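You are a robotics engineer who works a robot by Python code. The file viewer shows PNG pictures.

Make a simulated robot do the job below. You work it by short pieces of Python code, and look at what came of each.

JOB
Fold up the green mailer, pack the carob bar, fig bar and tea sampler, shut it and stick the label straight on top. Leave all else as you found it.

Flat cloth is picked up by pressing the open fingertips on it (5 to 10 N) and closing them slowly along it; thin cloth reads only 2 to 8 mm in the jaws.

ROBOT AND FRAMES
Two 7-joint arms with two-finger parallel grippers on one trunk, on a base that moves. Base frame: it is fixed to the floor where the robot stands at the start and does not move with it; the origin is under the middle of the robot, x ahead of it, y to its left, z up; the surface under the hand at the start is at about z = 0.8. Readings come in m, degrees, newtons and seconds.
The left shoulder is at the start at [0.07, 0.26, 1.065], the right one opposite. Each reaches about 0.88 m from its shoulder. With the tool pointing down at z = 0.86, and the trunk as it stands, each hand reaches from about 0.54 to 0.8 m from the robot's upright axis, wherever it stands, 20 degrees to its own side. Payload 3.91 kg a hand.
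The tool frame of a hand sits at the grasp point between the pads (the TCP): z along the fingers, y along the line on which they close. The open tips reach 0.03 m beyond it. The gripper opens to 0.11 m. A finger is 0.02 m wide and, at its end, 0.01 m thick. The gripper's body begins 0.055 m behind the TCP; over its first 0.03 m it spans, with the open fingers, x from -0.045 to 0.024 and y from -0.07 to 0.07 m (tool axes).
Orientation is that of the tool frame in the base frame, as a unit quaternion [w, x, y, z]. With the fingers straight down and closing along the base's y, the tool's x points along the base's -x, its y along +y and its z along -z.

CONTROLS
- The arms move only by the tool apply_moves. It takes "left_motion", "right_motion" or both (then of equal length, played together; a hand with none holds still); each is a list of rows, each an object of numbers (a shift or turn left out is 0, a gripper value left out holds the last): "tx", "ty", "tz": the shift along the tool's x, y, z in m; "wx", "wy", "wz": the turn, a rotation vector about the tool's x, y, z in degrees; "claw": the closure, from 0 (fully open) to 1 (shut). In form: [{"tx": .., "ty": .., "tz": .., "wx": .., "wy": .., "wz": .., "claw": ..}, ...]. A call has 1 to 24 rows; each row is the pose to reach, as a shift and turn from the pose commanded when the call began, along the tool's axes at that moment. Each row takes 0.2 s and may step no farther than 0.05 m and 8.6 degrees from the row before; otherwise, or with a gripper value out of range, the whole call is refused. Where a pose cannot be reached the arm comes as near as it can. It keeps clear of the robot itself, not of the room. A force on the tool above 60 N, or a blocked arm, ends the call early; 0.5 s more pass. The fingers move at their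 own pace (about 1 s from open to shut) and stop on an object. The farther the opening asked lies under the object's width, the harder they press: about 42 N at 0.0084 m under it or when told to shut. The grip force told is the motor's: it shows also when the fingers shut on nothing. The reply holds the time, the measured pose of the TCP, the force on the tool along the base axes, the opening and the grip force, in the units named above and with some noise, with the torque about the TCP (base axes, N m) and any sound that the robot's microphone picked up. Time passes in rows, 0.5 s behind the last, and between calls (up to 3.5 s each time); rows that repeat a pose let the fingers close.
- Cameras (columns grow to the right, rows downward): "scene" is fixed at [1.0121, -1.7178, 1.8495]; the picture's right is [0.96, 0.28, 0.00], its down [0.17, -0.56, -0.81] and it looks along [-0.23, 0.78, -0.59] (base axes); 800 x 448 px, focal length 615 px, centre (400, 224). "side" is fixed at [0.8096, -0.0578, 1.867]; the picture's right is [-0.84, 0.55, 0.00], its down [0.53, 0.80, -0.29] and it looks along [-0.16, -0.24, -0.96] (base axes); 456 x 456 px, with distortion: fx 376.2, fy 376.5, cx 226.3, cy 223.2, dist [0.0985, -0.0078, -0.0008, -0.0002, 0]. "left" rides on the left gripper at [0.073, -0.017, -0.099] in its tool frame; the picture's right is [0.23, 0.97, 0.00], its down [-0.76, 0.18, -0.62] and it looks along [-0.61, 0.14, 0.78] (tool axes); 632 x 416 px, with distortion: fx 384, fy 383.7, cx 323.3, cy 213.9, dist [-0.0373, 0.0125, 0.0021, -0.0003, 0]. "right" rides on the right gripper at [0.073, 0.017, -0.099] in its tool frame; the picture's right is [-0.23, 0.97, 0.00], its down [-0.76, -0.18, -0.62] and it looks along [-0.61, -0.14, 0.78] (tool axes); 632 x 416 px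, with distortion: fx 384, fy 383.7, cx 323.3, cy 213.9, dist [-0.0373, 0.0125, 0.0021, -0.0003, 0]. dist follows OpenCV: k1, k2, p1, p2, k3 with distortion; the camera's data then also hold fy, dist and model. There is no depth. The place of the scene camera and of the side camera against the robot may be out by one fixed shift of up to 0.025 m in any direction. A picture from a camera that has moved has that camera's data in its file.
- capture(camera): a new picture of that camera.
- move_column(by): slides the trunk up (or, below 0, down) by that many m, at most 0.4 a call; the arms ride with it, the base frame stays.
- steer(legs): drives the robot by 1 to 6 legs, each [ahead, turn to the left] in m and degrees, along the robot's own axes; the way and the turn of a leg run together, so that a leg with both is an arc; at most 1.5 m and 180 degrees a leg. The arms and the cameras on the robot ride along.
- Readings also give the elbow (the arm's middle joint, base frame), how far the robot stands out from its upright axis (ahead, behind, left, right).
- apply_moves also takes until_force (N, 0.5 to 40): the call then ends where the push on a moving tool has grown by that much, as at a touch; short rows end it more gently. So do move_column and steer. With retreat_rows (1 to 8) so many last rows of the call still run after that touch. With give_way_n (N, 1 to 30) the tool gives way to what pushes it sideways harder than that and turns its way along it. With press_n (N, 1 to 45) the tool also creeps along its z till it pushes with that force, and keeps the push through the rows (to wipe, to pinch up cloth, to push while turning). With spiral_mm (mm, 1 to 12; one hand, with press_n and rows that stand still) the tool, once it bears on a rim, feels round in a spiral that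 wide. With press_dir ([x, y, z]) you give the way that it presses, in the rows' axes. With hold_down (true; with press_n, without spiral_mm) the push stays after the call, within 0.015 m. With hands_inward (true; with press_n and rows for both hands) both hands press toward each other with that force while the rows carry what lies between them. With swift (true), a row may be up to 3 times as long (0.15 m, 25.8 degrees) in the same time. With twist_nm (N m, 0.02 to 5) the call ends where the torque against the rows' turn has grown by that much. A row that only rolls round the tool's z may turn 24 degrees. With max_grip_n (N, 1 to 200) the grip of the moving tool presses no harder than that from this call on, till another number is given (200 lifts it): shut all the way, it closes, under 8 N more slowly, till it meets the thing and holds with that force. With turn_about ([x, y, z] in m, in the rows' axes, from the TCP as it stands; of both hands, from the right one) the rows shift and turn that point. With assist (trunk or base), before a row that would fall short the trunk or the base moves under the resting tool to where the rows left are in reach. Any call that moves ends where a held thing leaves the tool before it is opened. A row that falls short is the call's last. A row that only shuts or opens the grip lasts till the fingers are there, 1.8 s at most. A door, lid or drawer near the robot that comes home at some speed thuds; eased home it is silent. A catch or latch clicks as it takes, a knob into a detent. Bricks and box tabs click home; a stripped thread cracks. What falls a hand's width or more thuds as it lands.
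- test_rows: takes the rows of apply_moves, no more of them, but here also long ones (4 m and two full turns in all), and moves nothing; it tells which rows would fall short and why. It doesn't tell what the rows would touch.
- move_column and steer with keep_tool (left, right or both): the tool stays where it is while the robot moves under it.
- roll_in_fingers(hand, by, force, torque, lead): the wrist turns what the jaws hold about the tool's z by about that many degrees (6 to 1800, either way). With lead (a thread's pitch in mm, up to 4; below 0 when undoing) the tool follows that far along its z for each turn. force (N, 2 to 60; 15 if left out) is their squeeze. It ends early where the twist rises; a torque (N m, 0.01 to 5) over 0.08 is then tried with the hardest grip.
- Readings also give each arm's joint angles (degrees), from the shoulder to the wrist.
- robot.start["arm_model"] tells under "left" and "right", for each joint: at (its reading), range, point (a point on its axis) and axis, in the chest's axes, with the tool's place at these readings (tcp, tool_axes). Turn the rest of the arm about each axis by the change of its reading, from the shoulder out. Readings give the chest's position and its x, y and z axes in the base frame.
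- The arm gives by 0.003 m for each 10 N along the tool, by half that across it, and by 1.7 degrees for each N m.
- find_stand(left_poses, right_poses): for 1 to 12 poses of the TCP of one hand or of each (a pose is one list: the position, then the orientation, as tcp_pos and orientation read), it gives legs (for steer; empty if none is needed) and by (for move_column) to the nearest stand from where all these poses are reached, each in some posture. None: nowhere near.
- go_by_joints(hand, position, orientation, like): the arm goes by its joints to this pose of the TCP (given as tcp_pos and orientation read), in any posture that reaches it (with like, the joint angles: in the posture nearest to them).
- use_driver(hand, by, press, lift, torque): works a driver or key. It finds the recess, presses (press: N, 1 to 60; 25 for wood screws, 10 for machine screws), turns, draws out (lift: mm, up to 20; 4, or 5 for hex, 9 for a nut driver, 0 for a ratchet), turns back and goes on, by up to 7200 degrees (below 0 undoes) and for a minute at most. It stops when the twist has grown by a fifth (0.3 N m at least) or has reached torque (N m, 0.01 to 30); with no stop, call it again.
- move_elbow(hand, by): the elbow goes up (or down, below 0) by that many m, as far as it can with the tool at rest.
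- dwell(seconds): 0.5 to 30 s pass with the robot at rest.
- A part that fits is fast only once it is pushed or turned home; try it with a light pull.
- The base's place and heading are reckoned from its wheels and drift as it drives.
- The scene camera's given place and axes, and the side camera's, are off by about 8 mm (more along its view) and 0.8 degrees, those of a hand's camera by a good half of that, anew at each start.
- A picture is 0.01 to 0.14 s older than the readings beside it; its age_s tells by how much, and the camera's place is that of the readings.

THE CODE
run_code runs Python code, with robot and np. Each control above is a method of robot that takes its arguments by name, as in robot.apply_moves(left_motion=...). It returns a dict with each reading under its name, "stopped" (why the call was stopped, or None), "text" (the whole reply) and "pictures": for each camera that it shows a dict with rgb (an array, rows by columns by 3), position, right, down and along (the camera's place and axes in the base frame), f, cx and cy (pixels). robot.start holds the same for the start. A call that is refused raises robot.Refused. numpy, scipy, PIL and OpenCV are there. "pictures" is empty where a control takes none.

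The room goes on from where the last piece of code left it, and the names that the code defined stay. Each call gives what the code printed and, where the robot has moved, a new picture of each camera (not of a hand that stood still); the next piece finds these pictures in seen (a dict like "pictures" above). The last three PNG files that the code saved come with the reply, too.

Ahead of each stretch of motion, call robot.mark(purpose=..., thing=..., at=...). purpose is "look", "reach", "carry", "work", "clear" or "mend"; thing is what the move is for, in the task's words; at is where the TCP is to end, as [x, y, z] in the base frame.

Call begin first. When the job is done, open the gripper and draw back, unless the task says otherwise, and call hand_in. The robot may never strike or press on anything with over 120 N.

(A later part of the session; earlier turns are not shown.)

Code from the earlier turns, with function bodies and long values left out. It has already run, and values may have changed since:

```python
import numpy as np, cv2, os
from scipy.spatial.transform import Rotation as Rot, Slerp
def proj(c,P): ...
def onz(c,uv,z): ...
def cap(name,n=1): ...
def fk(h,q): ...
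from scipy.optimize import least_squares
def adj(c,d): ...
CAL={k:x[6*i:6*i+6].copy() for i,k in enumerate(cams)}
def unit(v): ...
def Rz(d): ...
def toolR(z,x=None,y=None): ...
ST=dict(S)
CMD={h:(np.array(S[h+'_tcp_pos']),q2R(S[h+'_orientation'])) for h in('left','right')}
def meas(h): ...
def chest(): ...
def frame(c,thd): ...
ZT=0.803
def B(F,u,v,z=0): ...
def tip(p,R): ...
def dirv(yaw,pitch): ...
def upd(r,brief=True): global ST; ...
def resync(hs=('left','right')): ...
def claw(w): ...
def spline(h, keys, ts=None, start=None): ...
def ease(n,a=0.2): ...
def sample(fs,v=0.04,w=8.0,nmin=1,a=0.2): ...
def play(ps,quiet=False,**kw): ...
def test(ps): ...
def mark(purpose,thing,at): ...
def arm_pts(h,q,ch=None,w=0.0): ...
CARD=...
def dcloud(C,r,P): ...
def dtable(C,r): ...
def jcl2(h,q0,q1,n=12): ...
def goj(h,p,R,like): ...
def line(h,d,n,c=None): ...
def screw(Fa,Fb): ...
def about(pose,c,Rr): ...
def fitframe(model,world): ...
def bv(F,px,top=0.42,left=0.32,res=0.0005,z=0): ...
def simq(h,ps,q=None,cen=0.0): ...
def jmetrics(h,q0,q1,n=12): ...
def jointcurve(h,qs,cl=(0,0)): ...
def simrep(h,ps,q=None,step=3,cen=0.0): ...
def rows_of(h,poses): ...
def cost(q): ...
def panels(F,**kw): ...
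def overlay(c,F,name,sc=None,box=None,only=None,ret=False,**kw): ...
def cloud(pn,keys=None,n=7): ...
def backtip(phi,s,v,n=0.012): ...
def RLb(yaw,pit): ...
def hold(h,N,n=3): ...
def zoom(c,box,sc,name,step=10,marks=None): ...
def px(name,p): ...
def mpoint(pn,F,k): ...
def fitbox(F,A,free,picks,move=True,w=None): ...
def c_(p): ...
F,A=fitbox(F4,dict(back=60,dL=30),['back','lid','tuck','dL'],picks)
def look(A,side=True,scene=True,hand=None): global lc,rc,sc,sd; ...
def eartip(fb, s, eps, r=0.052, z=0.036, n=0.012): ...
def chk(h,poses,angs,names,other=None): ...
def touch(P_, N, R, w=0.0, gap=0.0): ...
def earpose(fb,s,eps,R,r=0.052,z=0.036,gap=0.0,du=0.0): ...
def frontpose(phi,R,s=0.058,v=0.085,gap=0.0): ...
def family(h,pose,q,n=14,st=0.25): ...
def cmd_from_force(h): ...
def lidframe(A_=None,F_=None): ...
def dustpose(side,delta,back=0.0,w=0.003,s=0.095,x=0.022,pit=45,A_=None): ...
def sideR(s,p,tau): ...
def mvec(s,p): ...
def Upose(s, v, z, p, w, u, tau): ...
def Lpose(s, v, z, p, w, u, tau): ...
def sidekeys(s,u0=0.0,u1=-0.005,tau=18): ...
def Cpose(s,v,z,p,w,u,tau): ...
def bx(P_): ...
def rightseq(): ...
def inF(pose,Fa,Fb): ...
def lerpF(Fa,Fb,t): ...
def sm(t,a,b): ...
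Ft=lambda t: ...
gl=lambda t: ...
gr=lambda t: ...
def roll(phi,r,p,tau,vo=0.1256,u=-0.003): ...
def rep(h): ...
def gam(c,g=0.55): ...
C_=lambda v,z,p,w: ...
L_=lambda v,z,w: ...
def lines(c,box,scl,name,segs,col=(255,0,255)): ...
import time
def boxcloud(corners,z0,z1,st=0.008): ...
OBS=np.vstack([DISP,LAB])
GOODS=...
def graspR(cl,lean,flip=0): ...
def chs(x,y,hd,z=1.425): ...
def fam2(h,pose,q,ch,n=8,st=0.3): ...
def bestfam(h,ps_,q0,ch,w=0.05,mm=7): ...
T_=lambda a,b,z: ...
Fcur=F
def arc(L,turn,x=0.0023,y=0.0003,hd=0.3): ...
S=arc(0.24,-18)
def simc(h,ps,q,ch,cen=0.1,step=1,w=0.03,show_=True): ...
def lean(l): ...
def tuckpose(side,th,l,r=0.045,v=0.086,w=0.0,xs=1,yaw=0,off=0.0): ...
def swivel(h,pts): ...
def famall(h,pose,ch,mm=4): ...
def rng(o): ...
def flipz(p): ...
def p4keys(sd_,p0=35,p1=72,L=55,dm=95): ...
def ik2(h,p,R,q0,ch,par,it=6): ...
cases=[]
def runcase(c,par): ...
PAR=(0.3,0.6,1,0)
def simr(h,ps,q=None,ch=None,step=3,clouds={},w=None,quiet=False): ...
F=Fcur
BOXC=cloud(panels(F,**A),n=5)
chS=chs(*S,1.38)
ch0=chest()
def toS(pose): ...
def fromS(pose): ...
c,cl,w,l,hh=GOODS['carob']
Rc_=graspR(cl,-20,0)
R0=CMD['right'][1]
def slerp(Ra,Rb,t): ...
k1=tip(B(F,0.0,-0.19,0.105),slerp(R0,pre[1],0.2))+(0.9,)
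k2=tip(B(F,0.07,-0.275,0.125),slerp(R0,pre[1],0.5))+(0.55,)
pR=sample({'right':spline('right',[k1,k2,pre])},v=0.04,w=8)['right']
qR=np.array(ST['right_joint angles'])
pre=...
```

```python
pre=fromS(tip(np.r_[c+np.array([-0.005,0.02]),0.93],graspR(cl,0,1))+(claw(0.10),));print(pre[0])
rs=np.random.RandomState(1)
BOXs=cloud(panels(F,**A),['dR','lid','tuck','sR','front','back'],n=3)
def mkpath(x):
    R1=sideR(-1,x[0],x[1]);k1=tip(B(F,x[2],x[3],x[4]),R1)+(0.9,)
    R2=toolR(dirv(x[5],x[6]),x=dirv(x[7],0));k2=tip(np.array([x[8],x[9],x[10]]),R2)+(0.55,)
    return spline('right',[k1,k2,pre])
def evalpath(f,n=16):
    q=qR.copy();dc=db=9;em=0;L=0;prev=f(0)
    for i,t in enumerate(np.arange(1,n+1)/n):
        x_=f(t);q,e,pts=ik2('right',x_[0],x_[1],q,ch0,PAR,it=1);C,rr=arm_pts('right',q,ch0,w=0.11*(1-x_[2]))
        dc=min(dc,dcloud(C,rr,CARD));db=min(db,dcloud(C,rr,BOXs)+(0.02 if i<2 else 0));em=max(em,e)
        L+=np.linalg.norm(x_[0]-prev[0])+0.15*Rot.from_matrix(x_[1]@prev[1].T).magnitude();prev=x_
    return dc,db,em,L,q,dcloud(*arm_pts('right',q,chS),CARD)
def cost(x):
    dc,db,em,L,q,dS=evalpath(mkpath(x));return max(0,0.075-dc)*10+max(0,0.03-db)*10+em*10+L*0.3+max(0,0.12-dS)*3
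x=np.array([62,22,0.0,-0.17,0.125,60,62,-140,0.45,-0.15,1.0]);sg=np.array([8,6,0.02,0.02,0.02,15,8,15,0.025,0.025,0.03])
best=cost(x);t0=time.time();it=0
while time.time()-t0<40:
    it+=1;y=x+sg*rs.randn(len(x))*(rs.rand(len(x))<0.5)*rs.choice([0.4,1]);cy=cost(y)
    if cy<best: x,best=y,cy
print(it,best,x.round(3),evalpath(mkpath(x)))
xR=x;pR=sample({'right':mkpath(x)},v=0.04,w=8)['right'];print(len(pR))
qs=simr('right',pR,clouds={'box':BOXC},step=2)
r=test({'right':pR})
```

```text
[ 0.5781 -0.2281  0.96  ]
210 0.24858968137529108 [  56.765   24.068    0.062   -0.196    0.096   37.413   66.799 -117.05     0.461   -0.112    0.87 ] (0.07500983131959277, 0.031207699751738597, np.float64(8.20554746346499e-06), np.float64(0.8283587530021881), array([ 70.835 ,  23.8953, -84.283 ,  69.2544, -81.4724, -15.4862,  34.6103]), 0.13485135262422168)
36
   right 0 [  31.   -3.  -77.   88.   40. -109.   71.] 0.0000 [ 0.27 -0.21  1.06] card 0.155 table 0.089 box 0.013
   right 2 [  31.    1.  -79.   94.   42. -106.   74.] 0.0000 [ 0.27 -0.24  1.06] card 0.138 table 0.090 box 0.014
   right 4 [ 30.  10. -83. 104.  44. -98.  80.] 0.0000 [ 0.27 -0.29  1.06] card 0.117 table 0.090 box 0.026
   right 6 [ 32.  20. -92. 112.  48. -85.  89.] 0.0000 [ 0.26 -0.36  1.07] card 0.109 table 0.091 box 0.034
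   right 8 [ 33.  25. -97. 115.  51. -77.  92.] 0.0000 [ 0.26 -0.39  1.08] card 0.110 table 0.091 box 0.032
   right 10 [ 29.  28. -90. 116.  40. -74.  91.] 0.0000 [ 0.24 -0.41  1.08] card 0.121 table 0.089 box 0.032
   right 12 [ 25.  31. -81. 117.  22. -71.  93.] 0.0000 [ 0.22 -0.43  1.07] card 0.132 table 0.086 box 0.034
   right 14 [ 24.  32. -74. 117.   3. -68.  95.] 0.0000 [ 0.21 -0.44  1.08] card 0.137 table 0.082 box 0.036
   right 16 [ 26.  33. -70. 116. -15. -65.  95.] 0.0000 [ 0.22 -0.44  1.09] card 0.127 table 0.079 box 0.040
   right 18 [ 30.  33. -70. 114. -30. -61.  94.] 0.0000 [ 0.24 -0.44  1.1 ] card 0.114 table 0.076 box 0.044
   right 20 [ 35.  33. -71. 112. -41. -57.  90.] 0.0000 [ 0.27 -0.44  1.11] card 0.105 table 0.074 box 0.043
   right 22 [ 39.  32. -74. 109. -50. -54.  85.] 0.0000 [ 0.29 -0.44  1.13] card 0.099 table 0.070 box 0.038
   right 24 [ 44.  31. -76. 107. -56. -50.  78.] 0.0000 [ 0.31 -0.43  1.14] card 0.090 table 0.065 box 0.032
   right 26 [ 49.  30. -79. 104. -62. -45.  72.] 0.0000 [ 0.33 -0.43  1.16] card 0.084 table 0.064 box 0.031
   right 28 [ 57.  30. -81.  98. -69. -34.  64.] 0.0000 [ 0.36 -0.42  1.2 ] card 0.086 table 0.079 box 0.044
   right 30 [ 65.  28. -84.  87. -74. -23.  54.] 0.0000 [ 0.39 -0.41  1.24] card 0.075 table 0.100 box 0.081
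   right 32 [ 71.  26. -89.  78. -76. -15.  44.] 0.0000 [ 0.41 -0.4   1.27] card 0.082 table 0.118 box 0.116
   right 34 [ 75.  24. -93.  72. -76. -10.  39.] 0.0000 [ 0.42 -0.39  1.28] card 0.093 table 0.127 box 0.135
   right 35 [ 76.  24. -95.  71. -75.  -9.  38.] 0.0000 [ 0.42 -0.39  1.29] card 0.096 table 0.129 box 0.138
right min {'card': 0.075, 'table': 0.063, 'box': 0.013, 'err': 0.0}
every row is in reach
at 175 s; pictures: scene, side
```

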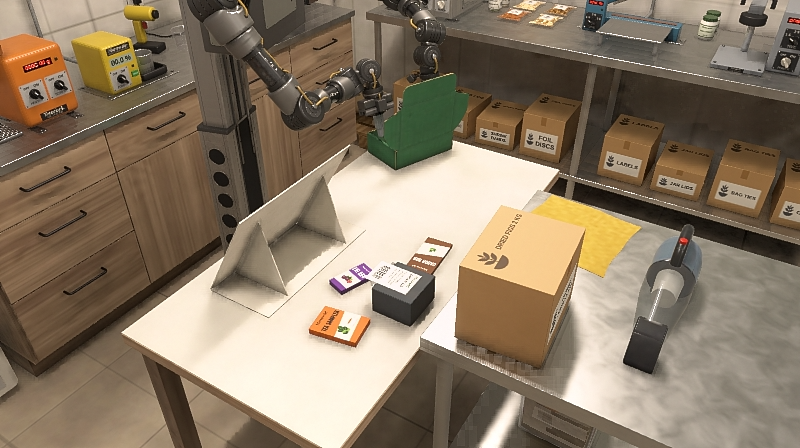

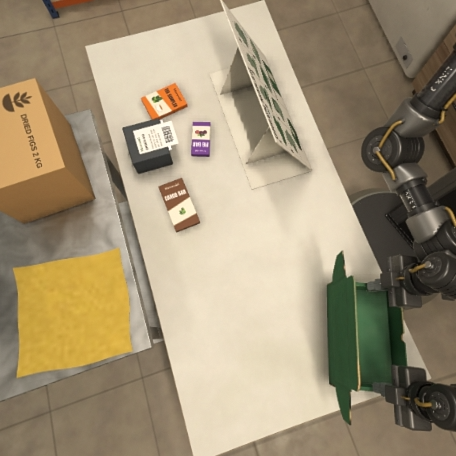

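```python
def resample(fs,v=0.04,w=8.0,cw=0.25,a=0.2,nmin=1,N=240):
    # rows evenly spaced along the path (by the faster hand), eased at both ends
    ts=np.linspace(0,1,N+1);d=np.zeros(N)
    for h,f in fs.items():
        P_=[f(t) for t in ts]
        d=np.maximum(d,[max(np.linalg.norm(b[0]-a_[0])/v,np.degrees(Rot.from_matrix(b[1]@a_[1].T).magnitude())/w,abs(b[2]-a_[2])/cw if len(b)>2 else 0,1e-5) for a_,b in zip(P_,P_[1:])])
    k=np.ones(15)/15;ds=np.maximum(d,np.convolve(np.pad(d,7,'edge'),k,'valid'));cs=np.r_[0,np.cumsum(ds)]
    for n in range(max(nmin,int(cs[-1])),300):
        e=ease(n,min(a,2.5/n))
        if np.diff(np.r_[0,e]).max()*cs[-1]<=1.0: break
    tt=np.interp(e*cs[-1],cs,ts)
    return {h:[f(t) for t in tt] for h,f in fs.items()}
pR=resample({'right':mkpath(xR)},v=0.04,w=8.4)['right'];print(len(pR))
qs=simr('right',pR,clouds={'box':BOXC},quiet=True)
print('arc',[round(dcloud(*arm_pts('right',qs[-1],chs(*arc(0.24*t,-18*t),1.38),w=0.1),CARD),3) for t in np.linspace(0.01,1,6)])
pL=[L_(0.1155,0.086,0.012),L_(0.118,0.088,0.026),L_(0.1203,0.087,0.028),L_(0.1206,0.078,0.028),L_(0.1206,0.058,0.028),L_(0.1206,0.038,0.028),L_(0.1206,0.029,0.026),L_(0.1206,0.028,0.012),L_(0.1206,0.028,0.0)]
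pL+=[pL[-1]]*(len(pR)-len(pL))
mark('reach','carob bar (left hand takes the mailer by its wall)',pR[-1][0])
r=play({'left':pL,'right':pR})
rep('left')
```

```text
25
right min {'card': 0.075, 'table': 0.063, 'box': 0.013, 'err': 0.0}
arc [0.1, 0.106, 0.11, 0.125, 0.137, 0.144]
t 181.5 stopped: None
left joints allow a turn about the tool's z of: [290.0, -240.0] | right joints allow a turn about the tool's z of: [140.0, -230.0]
left tip [0.5803 0.2175 0.8312] err [-0.7 -0.4  0.2] 0.3 F [0.5, -0.3, 0.3] T [0.01, 0.1, 0.03] open 0.0085 41.6 q [62, 29, -93, 73, -50, -19, 88] elb [0.3729, 0.4193, 1.2131]
right tip [ 0.5791 -0.228   0.9277] err [ 1.2  0.  -2.3] 0.4 F [-0.4, 0.8, 0.5] T [0.02, -0.02, 0.0] open 0.1004 0.0 q [76, 23, -97, 71, -74, -7, 38] elb [0.4192, -0.3848, 1.2881]
left tipbox [-0.0025  0.1198  0.0282] F [0.6 0.1 0.3] w 0.0085 41.6
at 182 s; pictures: scene, right, left, side
```

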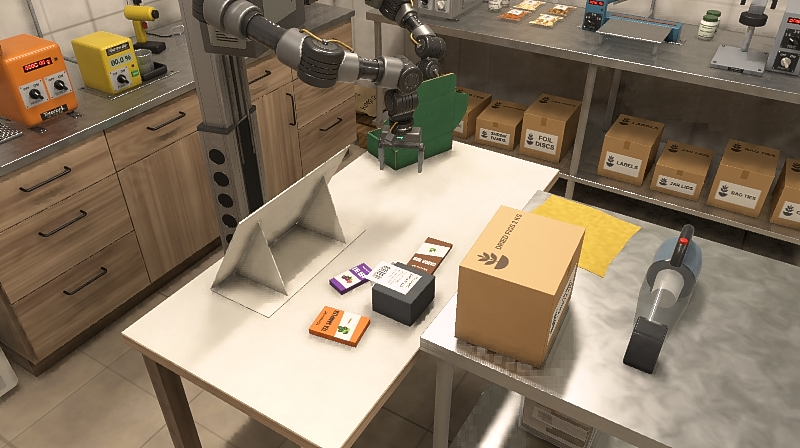

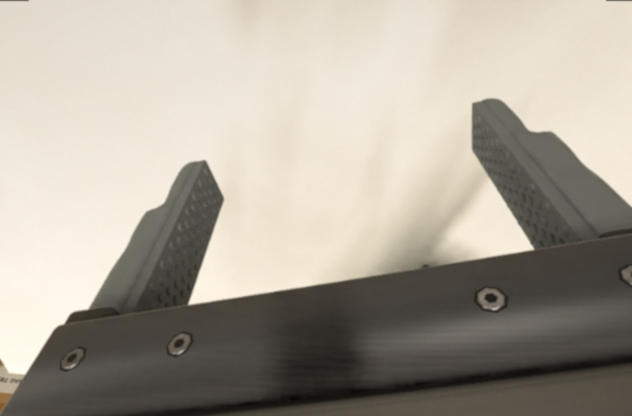

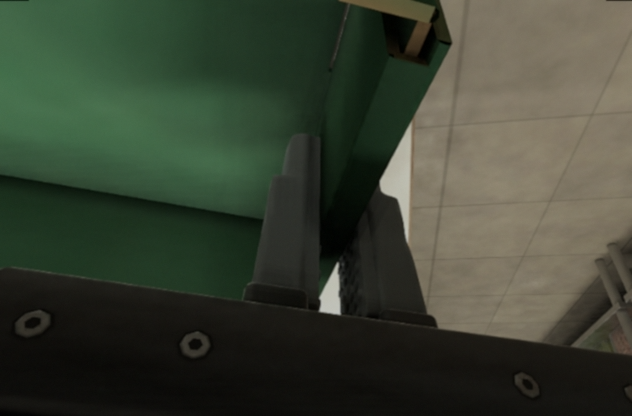

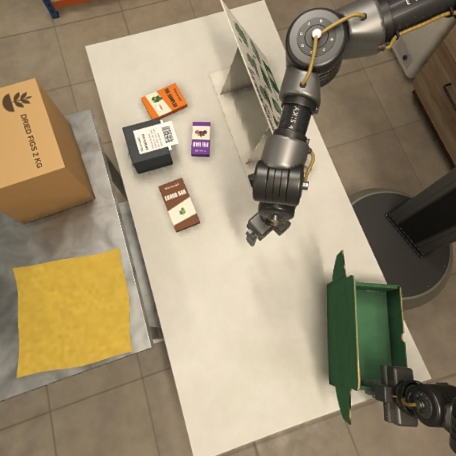

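```python
mark('reach','carob bar (drive up, the mailer slides along)',toS(CMD['right'])[0])
Lb=meas('left');chb=chest()
r=upd(robot.steer(legs=[[0.24,-18]]))
print(r['text'])
resync()
chn=chest();hd=np.degrees(np.arctan2(chn[1][1,0],chn[1][0,0]));hd0=np.degrees(np.arctan2(chb[1][1,0],chb[1][0,0]))
Rr=Rz(hd-hd0);La=meas('left');cN=La[0]+Rr@(F[0]-Lb[0]);F=(np.r_[cN[:2],ZT],Rr@F[1]);print(F,hd,hd0)
look(A,hand='right')
```

```text
clock: 184.0
left_tcp_pos: [0.8541, -0.0039, 0.8586]
left_orientation: [0.114, 0.458, 0.88, -0.059]
left_contact_force: [0.9, -0.1, 0.0]
left_torque: [-0.01, 0.01, 0.0]
left_opening: 0.0085
left_finger_force: 41.7
left_joint angles: [61.5, 29.4, -92.6, 72.6, -50.6, -18.5, 88.2]
left_elbow: [0.723, 0.2457, 1.2131]
right_tcp_pos: [0.7185, -0.4332, 0.958]
right_orientation: [0.0, -0.645, 0.764, 0.001]
right_contact_force: [-1.0, 0.7, -0.9]
right_torque: [-0.02, 0.06, 0.0]
right_opening: 0.1004
right_finger_force: 0.1
right_joint angles: [76.5, 23.4, -97.1, 70.7, -74.1, -7.4, 38.4]
right_elbow: [0.5182, -0.5314, 1.2916]
trunk travel left (down, up): [-0.89, 0.05]
robot x, y, heading: [0.2371, -0.0403, -18.2]
stands out: [0.646, 0.284, 0.491, 0.457]
chest position: [0.2382, -0.0368, 1.3801]
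chest axes: [[0.9501, -0.3119, 0.0003], [0.3119, 0.9501, -0.0003], [-0.0002, 0.0004, 1.0]]
(array([ 0.7615, -0.0806,  0.803 ]), array([[ 0.5712,  0.8208,  0.    ],
       [-0.8208,  0.5712,  0.    ],
       [ 0.    ,  0.    ,  1.    ]])) -18.174037583288257 -0.005729577932209639
at 184 s; pictures: scene, right, left, side, a.png, b.png, c.png
```

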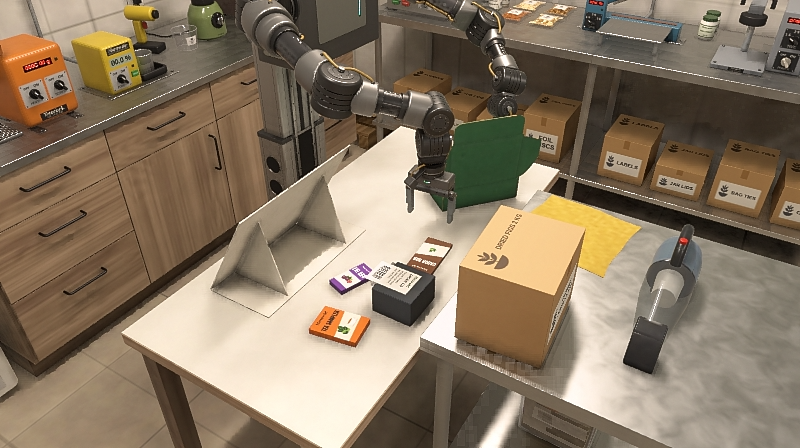

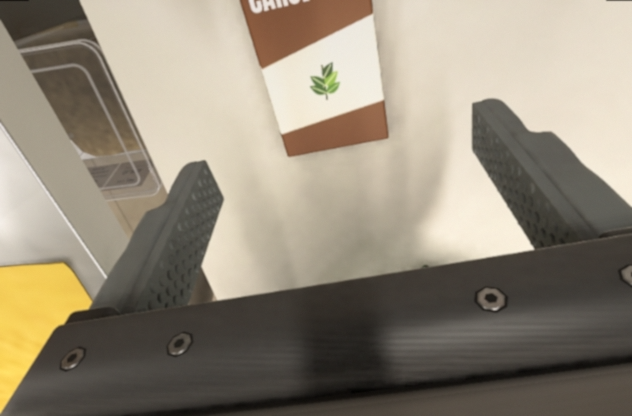

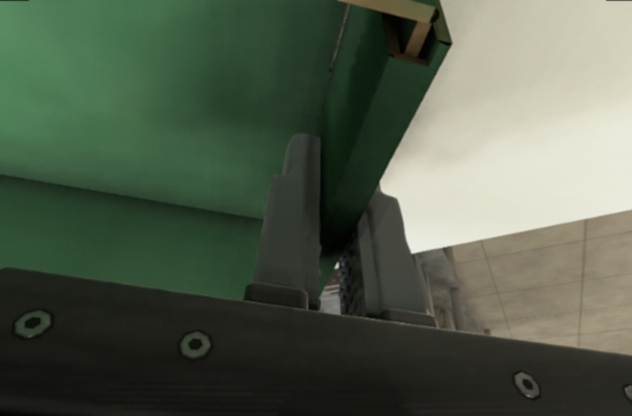

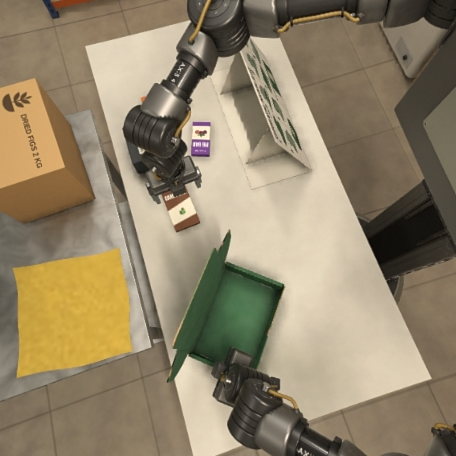

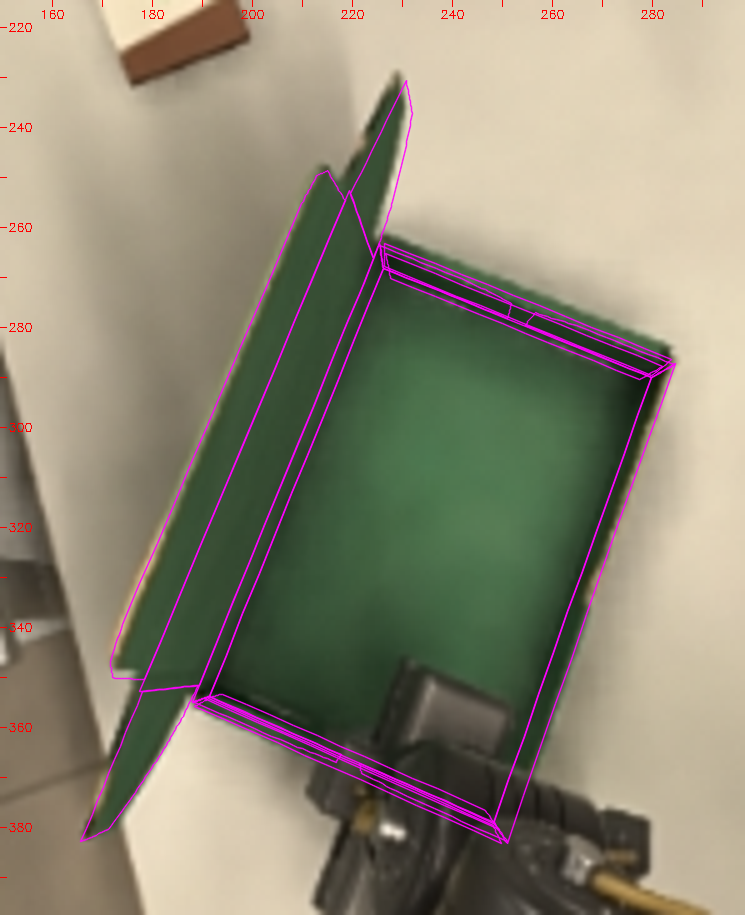

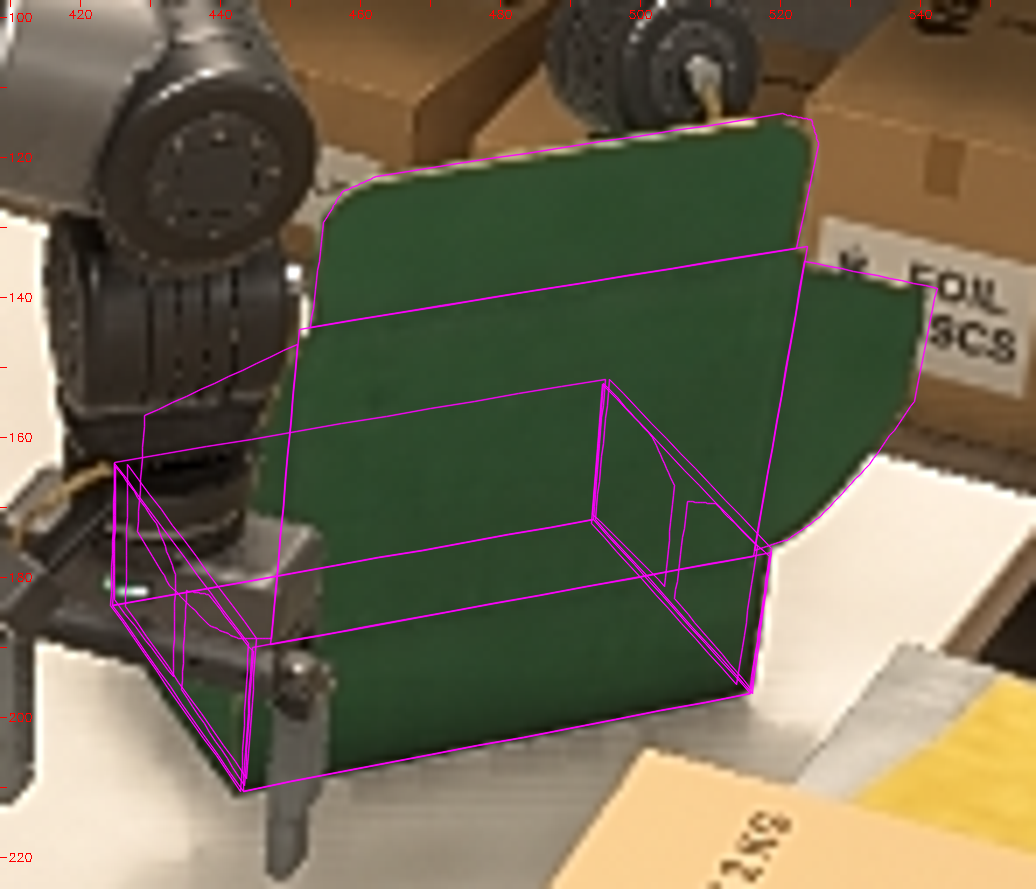

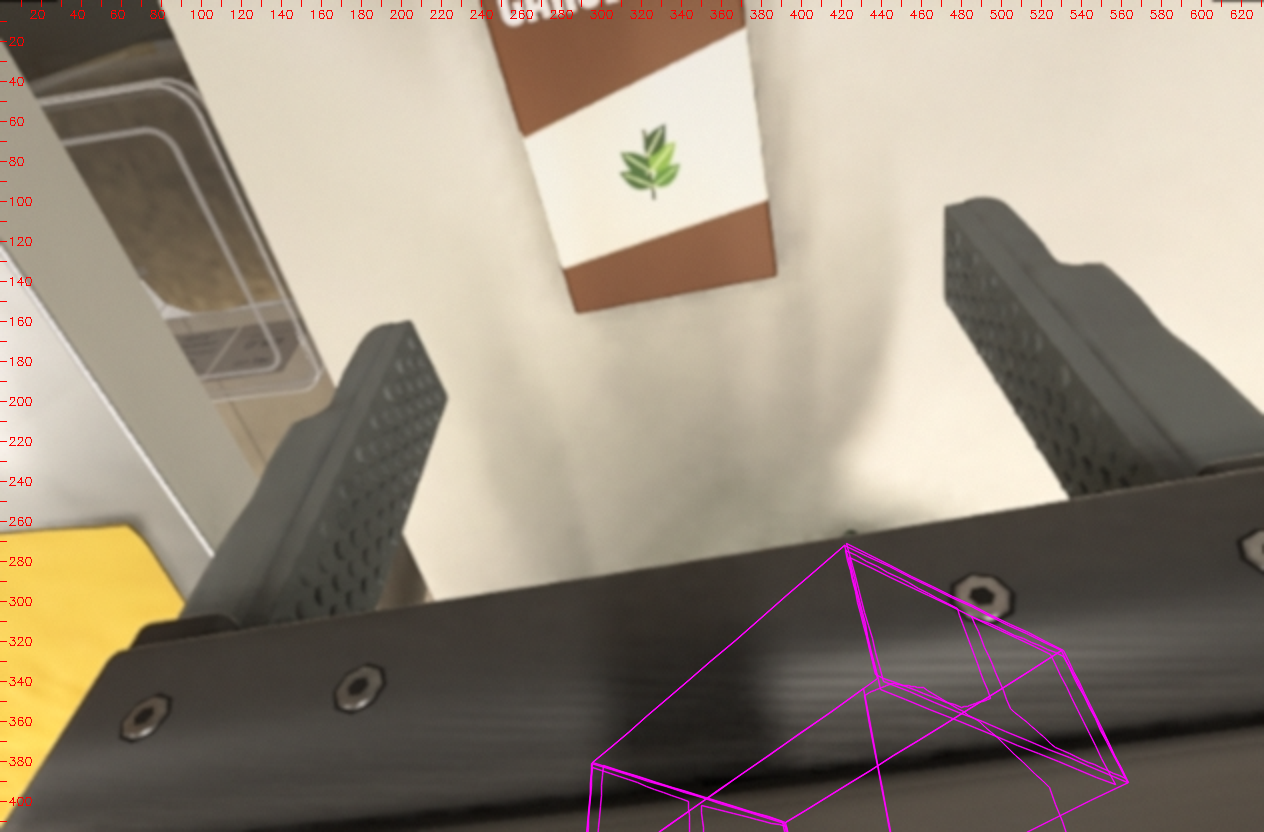

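```python
print(CAL)
rc=cap('right',4);p,R=meas('right');w=ST['right_opening']
zoom(gam(rc,0.8),(170,140,250,220),10,'a.png',step=5);zoom(gam(rc,0.8),(450,85,530,165),10,'b.png',step=5)
for P_ in((0.01,w/2,0.03),(-0.01,w/2,0.03),(0.01,-w/2,0.03),(-0.01,-w/2,0.03)): print(P_,proj(rc,p+R@np.array(P_))[0])
for uv in((287.5,156),(387.5,137),(242,0),(371,0)): print(np.ravel(onz(rc,np.array(uv,float),0.815)))
```

```text
{'side': array([-0.007 , -0.0093, -0.0084,  0.0041, -0.0035,  0.0056]), 'scene': array([-0.0028, -0.0081, -0.0039,  0.0062,  0.0006, -0.0039]), 'left': array([-0.0022,  0.001 , -0.0012,  0.0013,  0.0024,  0.0005])}
(0.01, 0.0502, 0.03) [456.6756 110.2252]
(-0.01, 0.0502, 0.03) [457.7032 158.2916]
(0.01, -0.0502, 0.03) [192.7867 165.3048]
(-0.01, -0.0502, 0.03) [213.1421 205.1836]
[ 0.7666 -0.3855  0.815 ]
[ 0.696  -0.3723  0.815 ]
[ 0.7461 -0.4859  0.815 ]
[ 0.6794 -0.4579  0.815 ]
at 184 s; pictures: a.png, b.png
```

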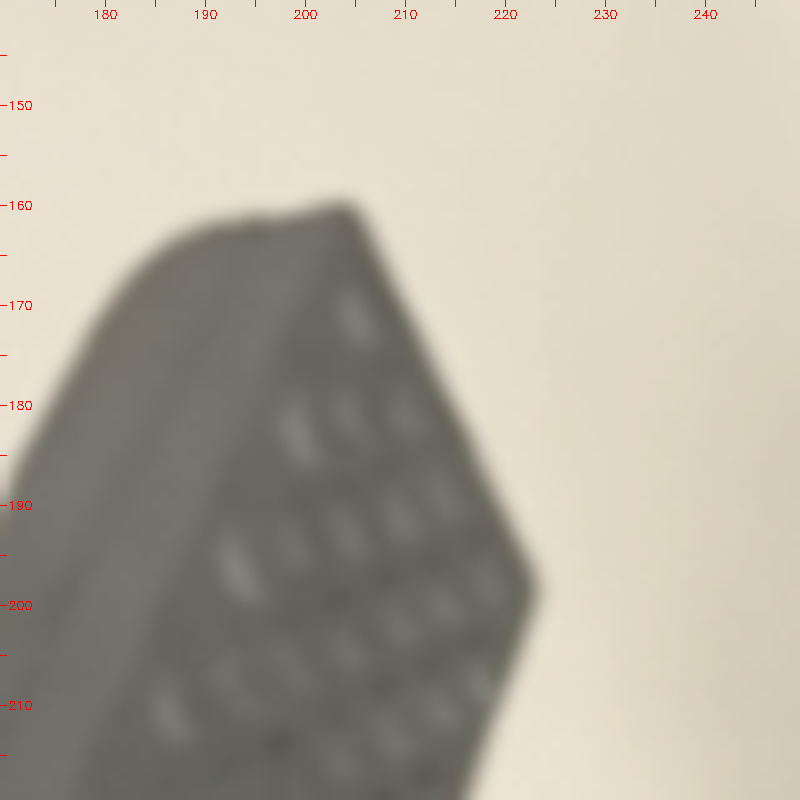

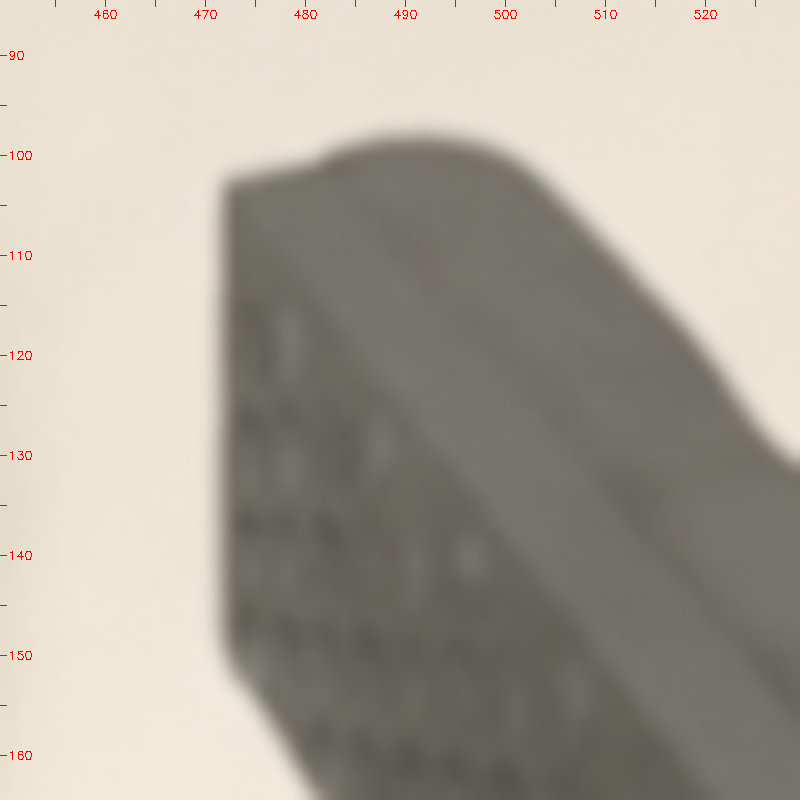

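```python
obs=[((0.01,w/2,0.03),(471.3,102.0)),((-0.01,w/2,0.03),(471.3,149.5)),((0.01,-w/2,0.03),(204.3,158.8)),((-0.01,-w/2,0.03),(223.3,198.5))]
def adjh(c,d,R): return adj(c,np.r_[R@d[:3],R@d[3:]])
def rr_(d):
    c_=adjh(rc,d,R);return np.r_[np.concatenate([proj(c_,p+R@np.array(a))[0]-np.array(b) for a,b in obs])/0.8,d[:3]/0.004,d[3:]/0.006]
s_=least_squares(rr_,np.zeros(6),x_scale=0.005);HC={'right':s_.x};print(s_.x,rr_(s_.x)[:8].round(1))
def caph(h,n=3):
    c=cap(h,n);return adjh(c,HC[h],meas(h)[1]) if h in HC else c
rc=caph('right')
P4_=[np.ravel(onz(rc,np.array(uv,float),0.815)) for uv in((287.5,156),(387.5,137),(242,0),(371,0))];print(np.round(P4_,4))
ax=unit(P4_[2]-P4_[0]+P4_[3]-P4_[1]);print('axis',np.degrees(np.arctan2(ax[1],ax[0])),'width',np.linalg.norm(P4_[0]-P4_[1]),'centre',(P4_[0]+P4_[1])/2+0.075*ax)
```

```text
[-0.0015 -0.0051 -0.0006 -0.0002 -0.0021  0.0029] [-0.2 -0.8 -0.2  1.2 -0.4 -0.7  0.7  0.5]
[[ 0.7725 -0.3842  0.815 ]
 [ 0.7017 -0.3708  0.815 ]
 [ 0.7516 -0.4849  0.815 ]
 [ 0.6848 -0.4566  0.815 ]]
axis -101.4231988995663 width 0.0720613460715286 centre [ 0.7222 -0.451   0.815 ]
at 184 s; pictures: none, as the robot has not moved
```

```python
F2a=(F[0].copy(),F[1].copy());chn=chest()
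F2=frame((chn[0]+Rz(hd)@np.array([0.50,0.09,0]))[:2],hd);print(F2[0])
GOODS['carob']=(np.array([0.7222,-0.451]),-10.5,0.072,0.150,0.013)
c,cl,w,l,hh=GOODS['carob'];Rc_=graspR(cl,0,1)
gc=tip(np.r_[c,0.8045],Rc_)
L0=CMD['left']
def lerpF2(Fa,Fb,t):
    a=np.degrees(Rot.from_matrix(Fb[1]@Fa[1].T).as_rotvec()[2]);return (Fa[0]+(Fb[0]-Fa[0])*t,Rz(a*t)@Fa[1])
n=8;es=ease(n,0.3)
pL=[inF(L0+(1.0,),F2a,lerpF2(F2a,F2,t)) for t in es]
fr=spline('right',[(gc[0]+[0,0,0.055],Rc_,claw(0.095)),gc+(claw(0.092),)])
pR=[fr(t) for t in ease(6,0.35)]+[gc+(1.0,)]*2
F=F2;BOXC=cloud(panels(F,**A),['dR','dL','lid','tuck','sR','sL','iR','iL','front','back'],n=5)
qL_=simr('left',pL,step=4);qR_=simr('right',pR,clouds={'obs':OBS},step=3)
Rp=graspR(hd,0,1)
def carrykeys(g,pl,zc=0.90,via=[]):
    up=(g[0]+np.array([0,0,0.045]),g[1]);
    return [up]+via+[(pl[0]+np.array([0,0,0.06]),pl[1]),pl]
plc=tip(B(F,-0.004,0,0.0042),Rp)
via=[tip(np.array([0.718,-0.39,0.905]),slerp(Rc_,Rp,0.3)),tip(B(F,-0.012,-0.10,0.118),slerp(Rc_,Rp,0.8)),tip(B(F,-0.007,-0.018,0.103),Rp)]
fC=spline('right',carrykeys(gc,plc,via=via),start=gc+(1.0,));pC=resample({'right':fC},v=0.04)['right'];print(len(pC))
def item(pose,L,W,H,dz):   # cloud of the held thing; dz: its bottom beyond the tips
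    return np.array([[x,y,z] for x in np.linspace(-L/2,L/2,11) for y in np.linspace(-W/2,W/2,7) for z in(0,H)])
def itemchk(ps,g,c,cl,L,W,H,clouds):
    P_=item(None,L,W,H,0)@Rz(cl-90).T+np.r_[c,0.801];Pt=(P_-g[0])@g[1]
    print([round(min(np.min(np.linalg.norm((k[0]+Pt@k[1].T)[:,None]-cl_[None],axis=2)) for cl_ in clouds),3) for k in ps])
qC=simr('right',pC,q=qR_[-1],clouds={'obs':OBS,'box':BOXC},step=2,w=0.072)
itemchk(pC,gc,c,cl,l,w,hh,[OBS,BOXC])
r=test({'left':pL,'right':pR});r=test({'right':pR+pC})
F=F2a
```

```text
[ 0.7413 -0.1072  0.803 ]
   left 0 [ 61.  30. -92.  73. -51. -20.  90.] 0.0000 [0.72 0.25 1.21] card 0.466 table 0.028
   left 4 [ 56.  33. -87.  87. -56. -36. 119.] 0.0000 [0.7  0.27 1.19] card 0.433 table 0.028
   left 7 [ 53.  31. -86.  92. -62. -43. 138.] 0.0000 [0.7  0.27 1.18] card 0.406 table 0.028
left min {'card': 0.406, 'table': 0.028, 'err': 0.0}
   right 0 [  77.   23. -100.   69.  -72.   -6.   38.] 0.0000 [ 0.52 -0.53  1.29] card 0.162 table 0.118 obs 0.144
   right 3 [  70.   18. -105.   54.  -62.   -3.   30.] 0.0000 [ 0.52 -0.5   1.25] card 0.120 table 0.037 obs 0.086
   right 6 [  67.   15. -107.   45.  -58.   -1.   26.] 0.0000 [ 0.52 -0.48  1.22] card 0.098 table 0.003 obs 0.058
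   right 7 [  67.   15. -106.   45.  -58.   -1.   26.] 0.0000 [ 0.52 -0.48  1.22] card 0.097 table 0.003 obs 0.058
right min {'card': 0.097, 'table': 0.003, 'obs': 0.058, 'err': 0.0}
16
   right 0 [  67.   16. -105.   48.  -60.   -2.   27.] 0.0000 [ 0.52 -0.48  1.23] card 0.103 table 0.014 obs 0.066 box 0.105
   right 2 [  73.   20. -102.   62.  -67.   -6.   34.] 0.0000 [ 0.52 -0.51  1.27] card 0.136 table 0.073 obs 0.122 box 0.097
   right 4 [ 75.  18. -99.  72. -72.  -9.  49.] 0.0000 [ 0.53 -0.5   1.28] card 0.153 table 0.107 obs 0.183 box 0.043
   right 6 [ 75.  12. -99.  78. -75. -11.  62.] 0.0000 [ 0.55 -0.46  1.28] card 0.157 table 0.115 obs 0.237 box 0.004
   right 8 [  75.    4. -101.   78.  -76.  -12.   72.] 0.0000 [ 0.57 -0.41  1.28] card 0.161 table 0.120 obs 0.297 box 0.020
   right 10 [  76.   -7. -103.   69.  -74.   -9.   76.] 0.0000 [ 0.59 -0.34  1.28] card 0.165 table 0.116 obs 0.358 box 0.031
   right 12 [  72.  -20. -110.   46.  -69.   -3.   68.] 0.0000 [ 0.58 -0.26  1.26] card 0.167 table 0.078 obs 0.391 box 0.020
   right 14 [  63.  -23. -116.   25.  -63.    1.   57.] 0.0447 [ 0.56 -0.23  1.22] card 0.137 table 0.008 obs 0.339 box -0.002
   right 15 [  62.  -23. -121.   22.  -61.    5.   58.] 0.0665 [ 0.55 -0.23  1.21] card 0.130 table -0.006 obs 0.319 box -0.008
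right min {'card': 0.103, 'table': -0.006, 'obs': 0.066, 'box': -0.008, 'err': 0.066}
[np.float64(0.054), np.float64(0.054), np.float64(0.065), np.float64(0.055), np.float64(0.022), np.float64(0.009), np.float64(0.022), np.float64(0.036), np.float64(0.039), np.float64(0.039), np.float64(0.036), np.float64(0.034), np.float64(0.041), np.float64(0.041), np.float64(0.04), np.float64(0.04)]
every row is in reach
right hand would fall short: row 23, 24 (row 23: the arm would meet the robot's body; short by 0.021 m and 0.0 degrees; the last pose is in reach with the trunk moved by -0.05 m; with assist the robot looks for a place from which the rows are in reach)
at 184 s; pictures: scene, side
```

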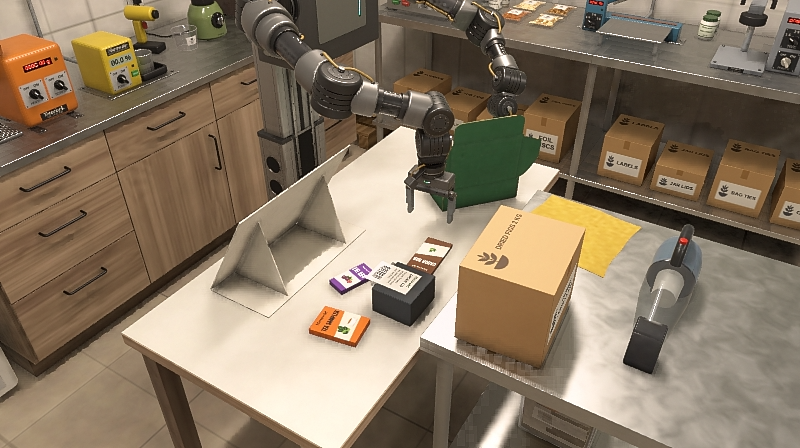

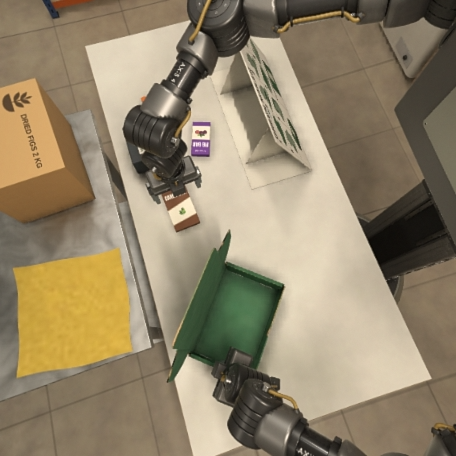

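```python
q0=qC[10]
for fw,lt in((0.48,0.05),(0.46,0.05),(0.48,0.035),(0.45,0.06),(0.44,0.04)):
    Fx=frame((chn[0]+Rz(hd)@np.array([fw,lt,0]))[:2],hd);s_=''
    for nm,pose in(('carob',tip(B(Fx,-0.004,-0.025,0.0042),Rp)),('fig',tip(B(Fx,0.005,-0.055,0.017),graspR(hd+90,0,0))),('tea',tip(B(Fx,0.005,0.03,0.017),graspR(hd+90,12,0)))):
        q,e,pts=ik2('right',pose[0],pose[1],q0+([0,0,0,0,0,0,0] if nm=='carob' else np.array([0,0,0,0,0,0,80])),chn,PAR,it=14);s_+=' %s %s %.3f'%(nm,q.round(0),e)
    print(fw,lt,s_)
```

```text
0.48 0.05  carob [  64.  -10. -108.   54.  -64.  -14.   64.] 0.000 fig [  63.   -4. -101.   59.  -68.  -18.  152.] 0.000 tea [ 57. -13. -96.  53. -65. -37. 150.] 0.000
0.46 0.05  carob [  63.   -8. -108.   60.  -65.  -16.   69.] 0.000 fig [  63.   -2. -102.   65.  -69.  -20.  156.] 0.000 tea [ 57. -13. -96.  58. -67. -39. 155.] 0.000
0.48 0.035  carob [  64.   -7. -108.   57.  -64.  -14.   65.] 0.000 fig [  64.   -1. -102.   62.  -68.  -18.  152.] 0.000 tea [ 58. -11. -96.  57. -66. -37. 152.] 0.000
0.45 0.06  carob [  63.   -9. -108.   60.  -65.  -17.   70.] 0.000 fig [  62.   -3. -102.   66.  -69.  -21.  158.] 0.000 tea [ 56. -14. -96.  58. -68. -40. 156.] 0.000
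0.44 0.04  carob [  63.   -6. -109.   67.  -65.  -18.   73.] 0.000 fig [  63.   -0. -103.   72.  -69.  -22.  161.] 0.000 tea [ 57. -10. -98.  65. -69. -40. 161.] 0.000
at 184 s; pictures: none, as the robot has not moved
```

```python
F2=frame((chn[0]+Rz(hd)@np.array([0.48,0.05,0]))[:2],hd);print(F2[0])
gc=tip(np.r_[c,0.8045]+0.011*dirv(cl-90,0),Rc_)
pL=[inF(L0+(1.0,),F2a,lerpF2(F2a,F2,t)) for t in es]
fr=spline('right',[(gc[0]+[0,0,0.055],Rc_,claw(0.095)),gc+(claw(0.092),)])
pR=[fr(t) for t in ease(6,0.35)]+[gc+(1.0,)]*2
F=F2;BN=['dR','dL','lid','tuck','sR','sL','iR','iL','front','back'];BOXC=cloud(panels(F,**A),BN,n=5)
qL_=simr('left',pL,quiet=True);qR_=simr('right',pR,clouds={'obs':OBS,'box':BOXC},quiet=True)
print([round(dcloud(*arm_pts('right',q,w=0.1),cloud(panels(lerpF2(F2a,F2,t),**A),BN,n=3)),3) for q,t in zip(qR_,es)])
plc=tip(B(F,-0.004,-0.024,0.0042),Rp)
via=[tip(B(F,0.098,-0.305,0.04),Rc_),tip(B(F,0.035,-0.285,0.098),slerp(Rc_,Rp,0.4)),tip(B(F,-0.018,-0.19,0.112),slerp(Rc_,Rp,0.9)),tip(B(F,-0.014,-0.06,0.108),Rp),tip(B(F,-0.005,-0.025,0.066),Rp),plc]
fC=spline('right',via,start=gc+(1.0,));pC=resample({'right':fC},v=0.042)['right'];print(len(pC))
qC=simr('right',pC,q=qR_[-1],clouds={'obs':OBS,'box':BOXC},step=2,w=0.072)
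itemchk(pC,gc,c,cl,l,w,hh,[OBS,BOXC])
r=test({'left':pL,'right':pR});r=test({'right':pR+pC})
F=F2a
```

```text
[ 0.7098 -0.139   0.803 ]
left min {'card': 0.36, 'table': 0.028, 'err': 0.0}
right min {'card': 0.097, 'table': 0.003, 'obs': 0.051, 'box': 0.061, 'err': 0.0}
[0.136, 0.133, 0.124, 0.11, 0.098, 0.087, 0.081, 0.079]
14
   right 0 [  68.   18. -105.   49.  -60.   -2.   26.] 0.0000 [ 0.52 -0.49  1.23] card 0.104 table 0.015 obs 0.061 box 0.081
   right 2 [  72.   27. -100.   73.  -67.  -10.   39.] 0.0000 [ 0.49 -0.55  1.26] card 0.129 table 0.073 obs 0.116 box 0.077
   right 4 [ 73.  28. -99.  92. -74. -16.  60.] 0.0000 [ 0.49 -0.55  1.27] card 0.103 table 0.107 obs 0.167 box 0.062
   right 6 [  74.   19. -100.   97.  -76.  -17.   77.] 0.0000 [ 0.53 -0.51  1.27] card 0.105 table 0.114 obs 0.234 box 0.039
   right 8 [  75.    7. -103.   89.  -75.  -15.   82.] 0.0000 [ 0.56 -0.43  1.27] card 0.140 table 0.112 obs 0.293 box 0.038
   right 10 [  73.   -5. -107.   72.  -70.  -11.   78.] 0.0000 [ 0.58 -0.35  1.26] card 0.147 table 0.086 obs 0.336 box 0.023
   right 12 [  67.  -10. -112.   57.  -63.  -10.   69.] 0.0000 [ 0.57 -0.32  1.23] card 0.111 table 0.018 obs 0.320 box 0.016
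   right 13 [  66.  -10. -113.   55.  -62.  -10.   68.] 0.0000 [ 0.57 -0.32  1.22] card 0.104 table 0.006 obs 0.318 box 0.014
right min {'card': 0.096, 'table': 0.006, 'obs': 0.061, 'box': 0.014, 'err': 0.0}
[np.float64(0.054), np.float64(0.054), np.float64(0.061), np.float64(0.043), np.float64(0.039), np.float64(0.035), np.float64(0.034), np.float64(0.033), np.float64(0.032), np.float64(0.03), np.float64(0.023), np.float64(0.029), np.float64(0.029), np.float64(0.03)]
every row is in reach
every row is in reach
at 184 s; pictures: scene, side
```

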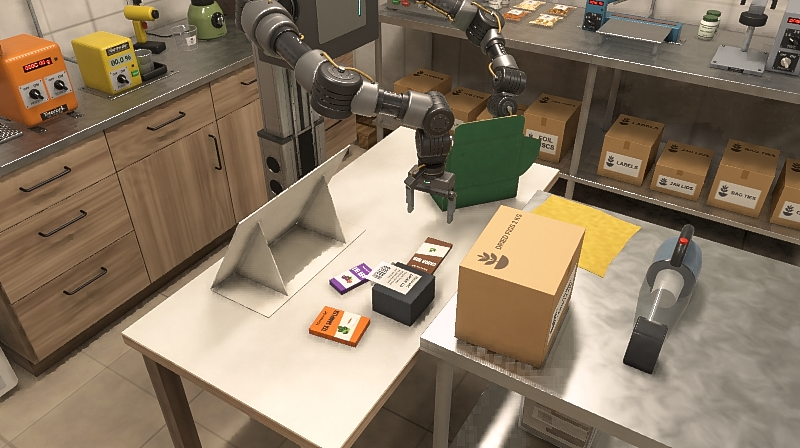

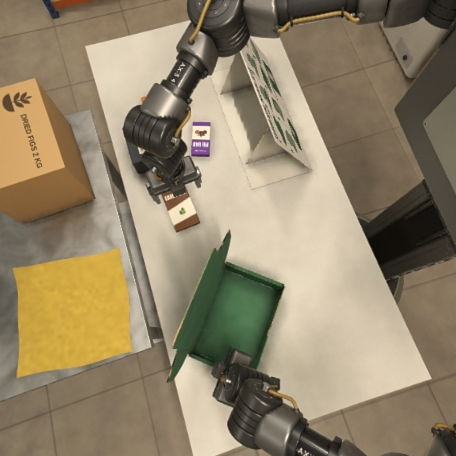

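```python
mark('reach','carob bar',gc[0])
r=play({'left':pL,'right':pR},max_grip_n=18)
F=F2
look(A,hand='right')
```

```text
t 186.2 stopped: None
left joints allow a turn about the tool's z of: [340.0, -30.0] | right joints allow a turn about the tool's z of: [360.0, -220.0]
left tip [ 0.7454 -0.0249  0.8307] err [ 0.4 -0.5  1.1] 0.2 F [-0.5, -0.4, 0.7] T [-0.07, -0.03, -0.05] open 0.0088 18.3 q [52, 27, -86, 94, -67, -47, 146] elb [0.6961, 0.2388, 1.1661]
right tip [ 0.7213 -0.4638  0.8051] err [ 1.2 -2.1  0.6] 0.3 F [0.3, 0.5, 0.6] T [0.0, 0.03, -0.03] open 0.0746 3.2 q [66, 16, -102, 44, -60, -3, 22] elb [0.5206, -0.4834, 1.2177]
at 186 s; pictures: scene, right, left, side, a.png, b.png, c.png
```

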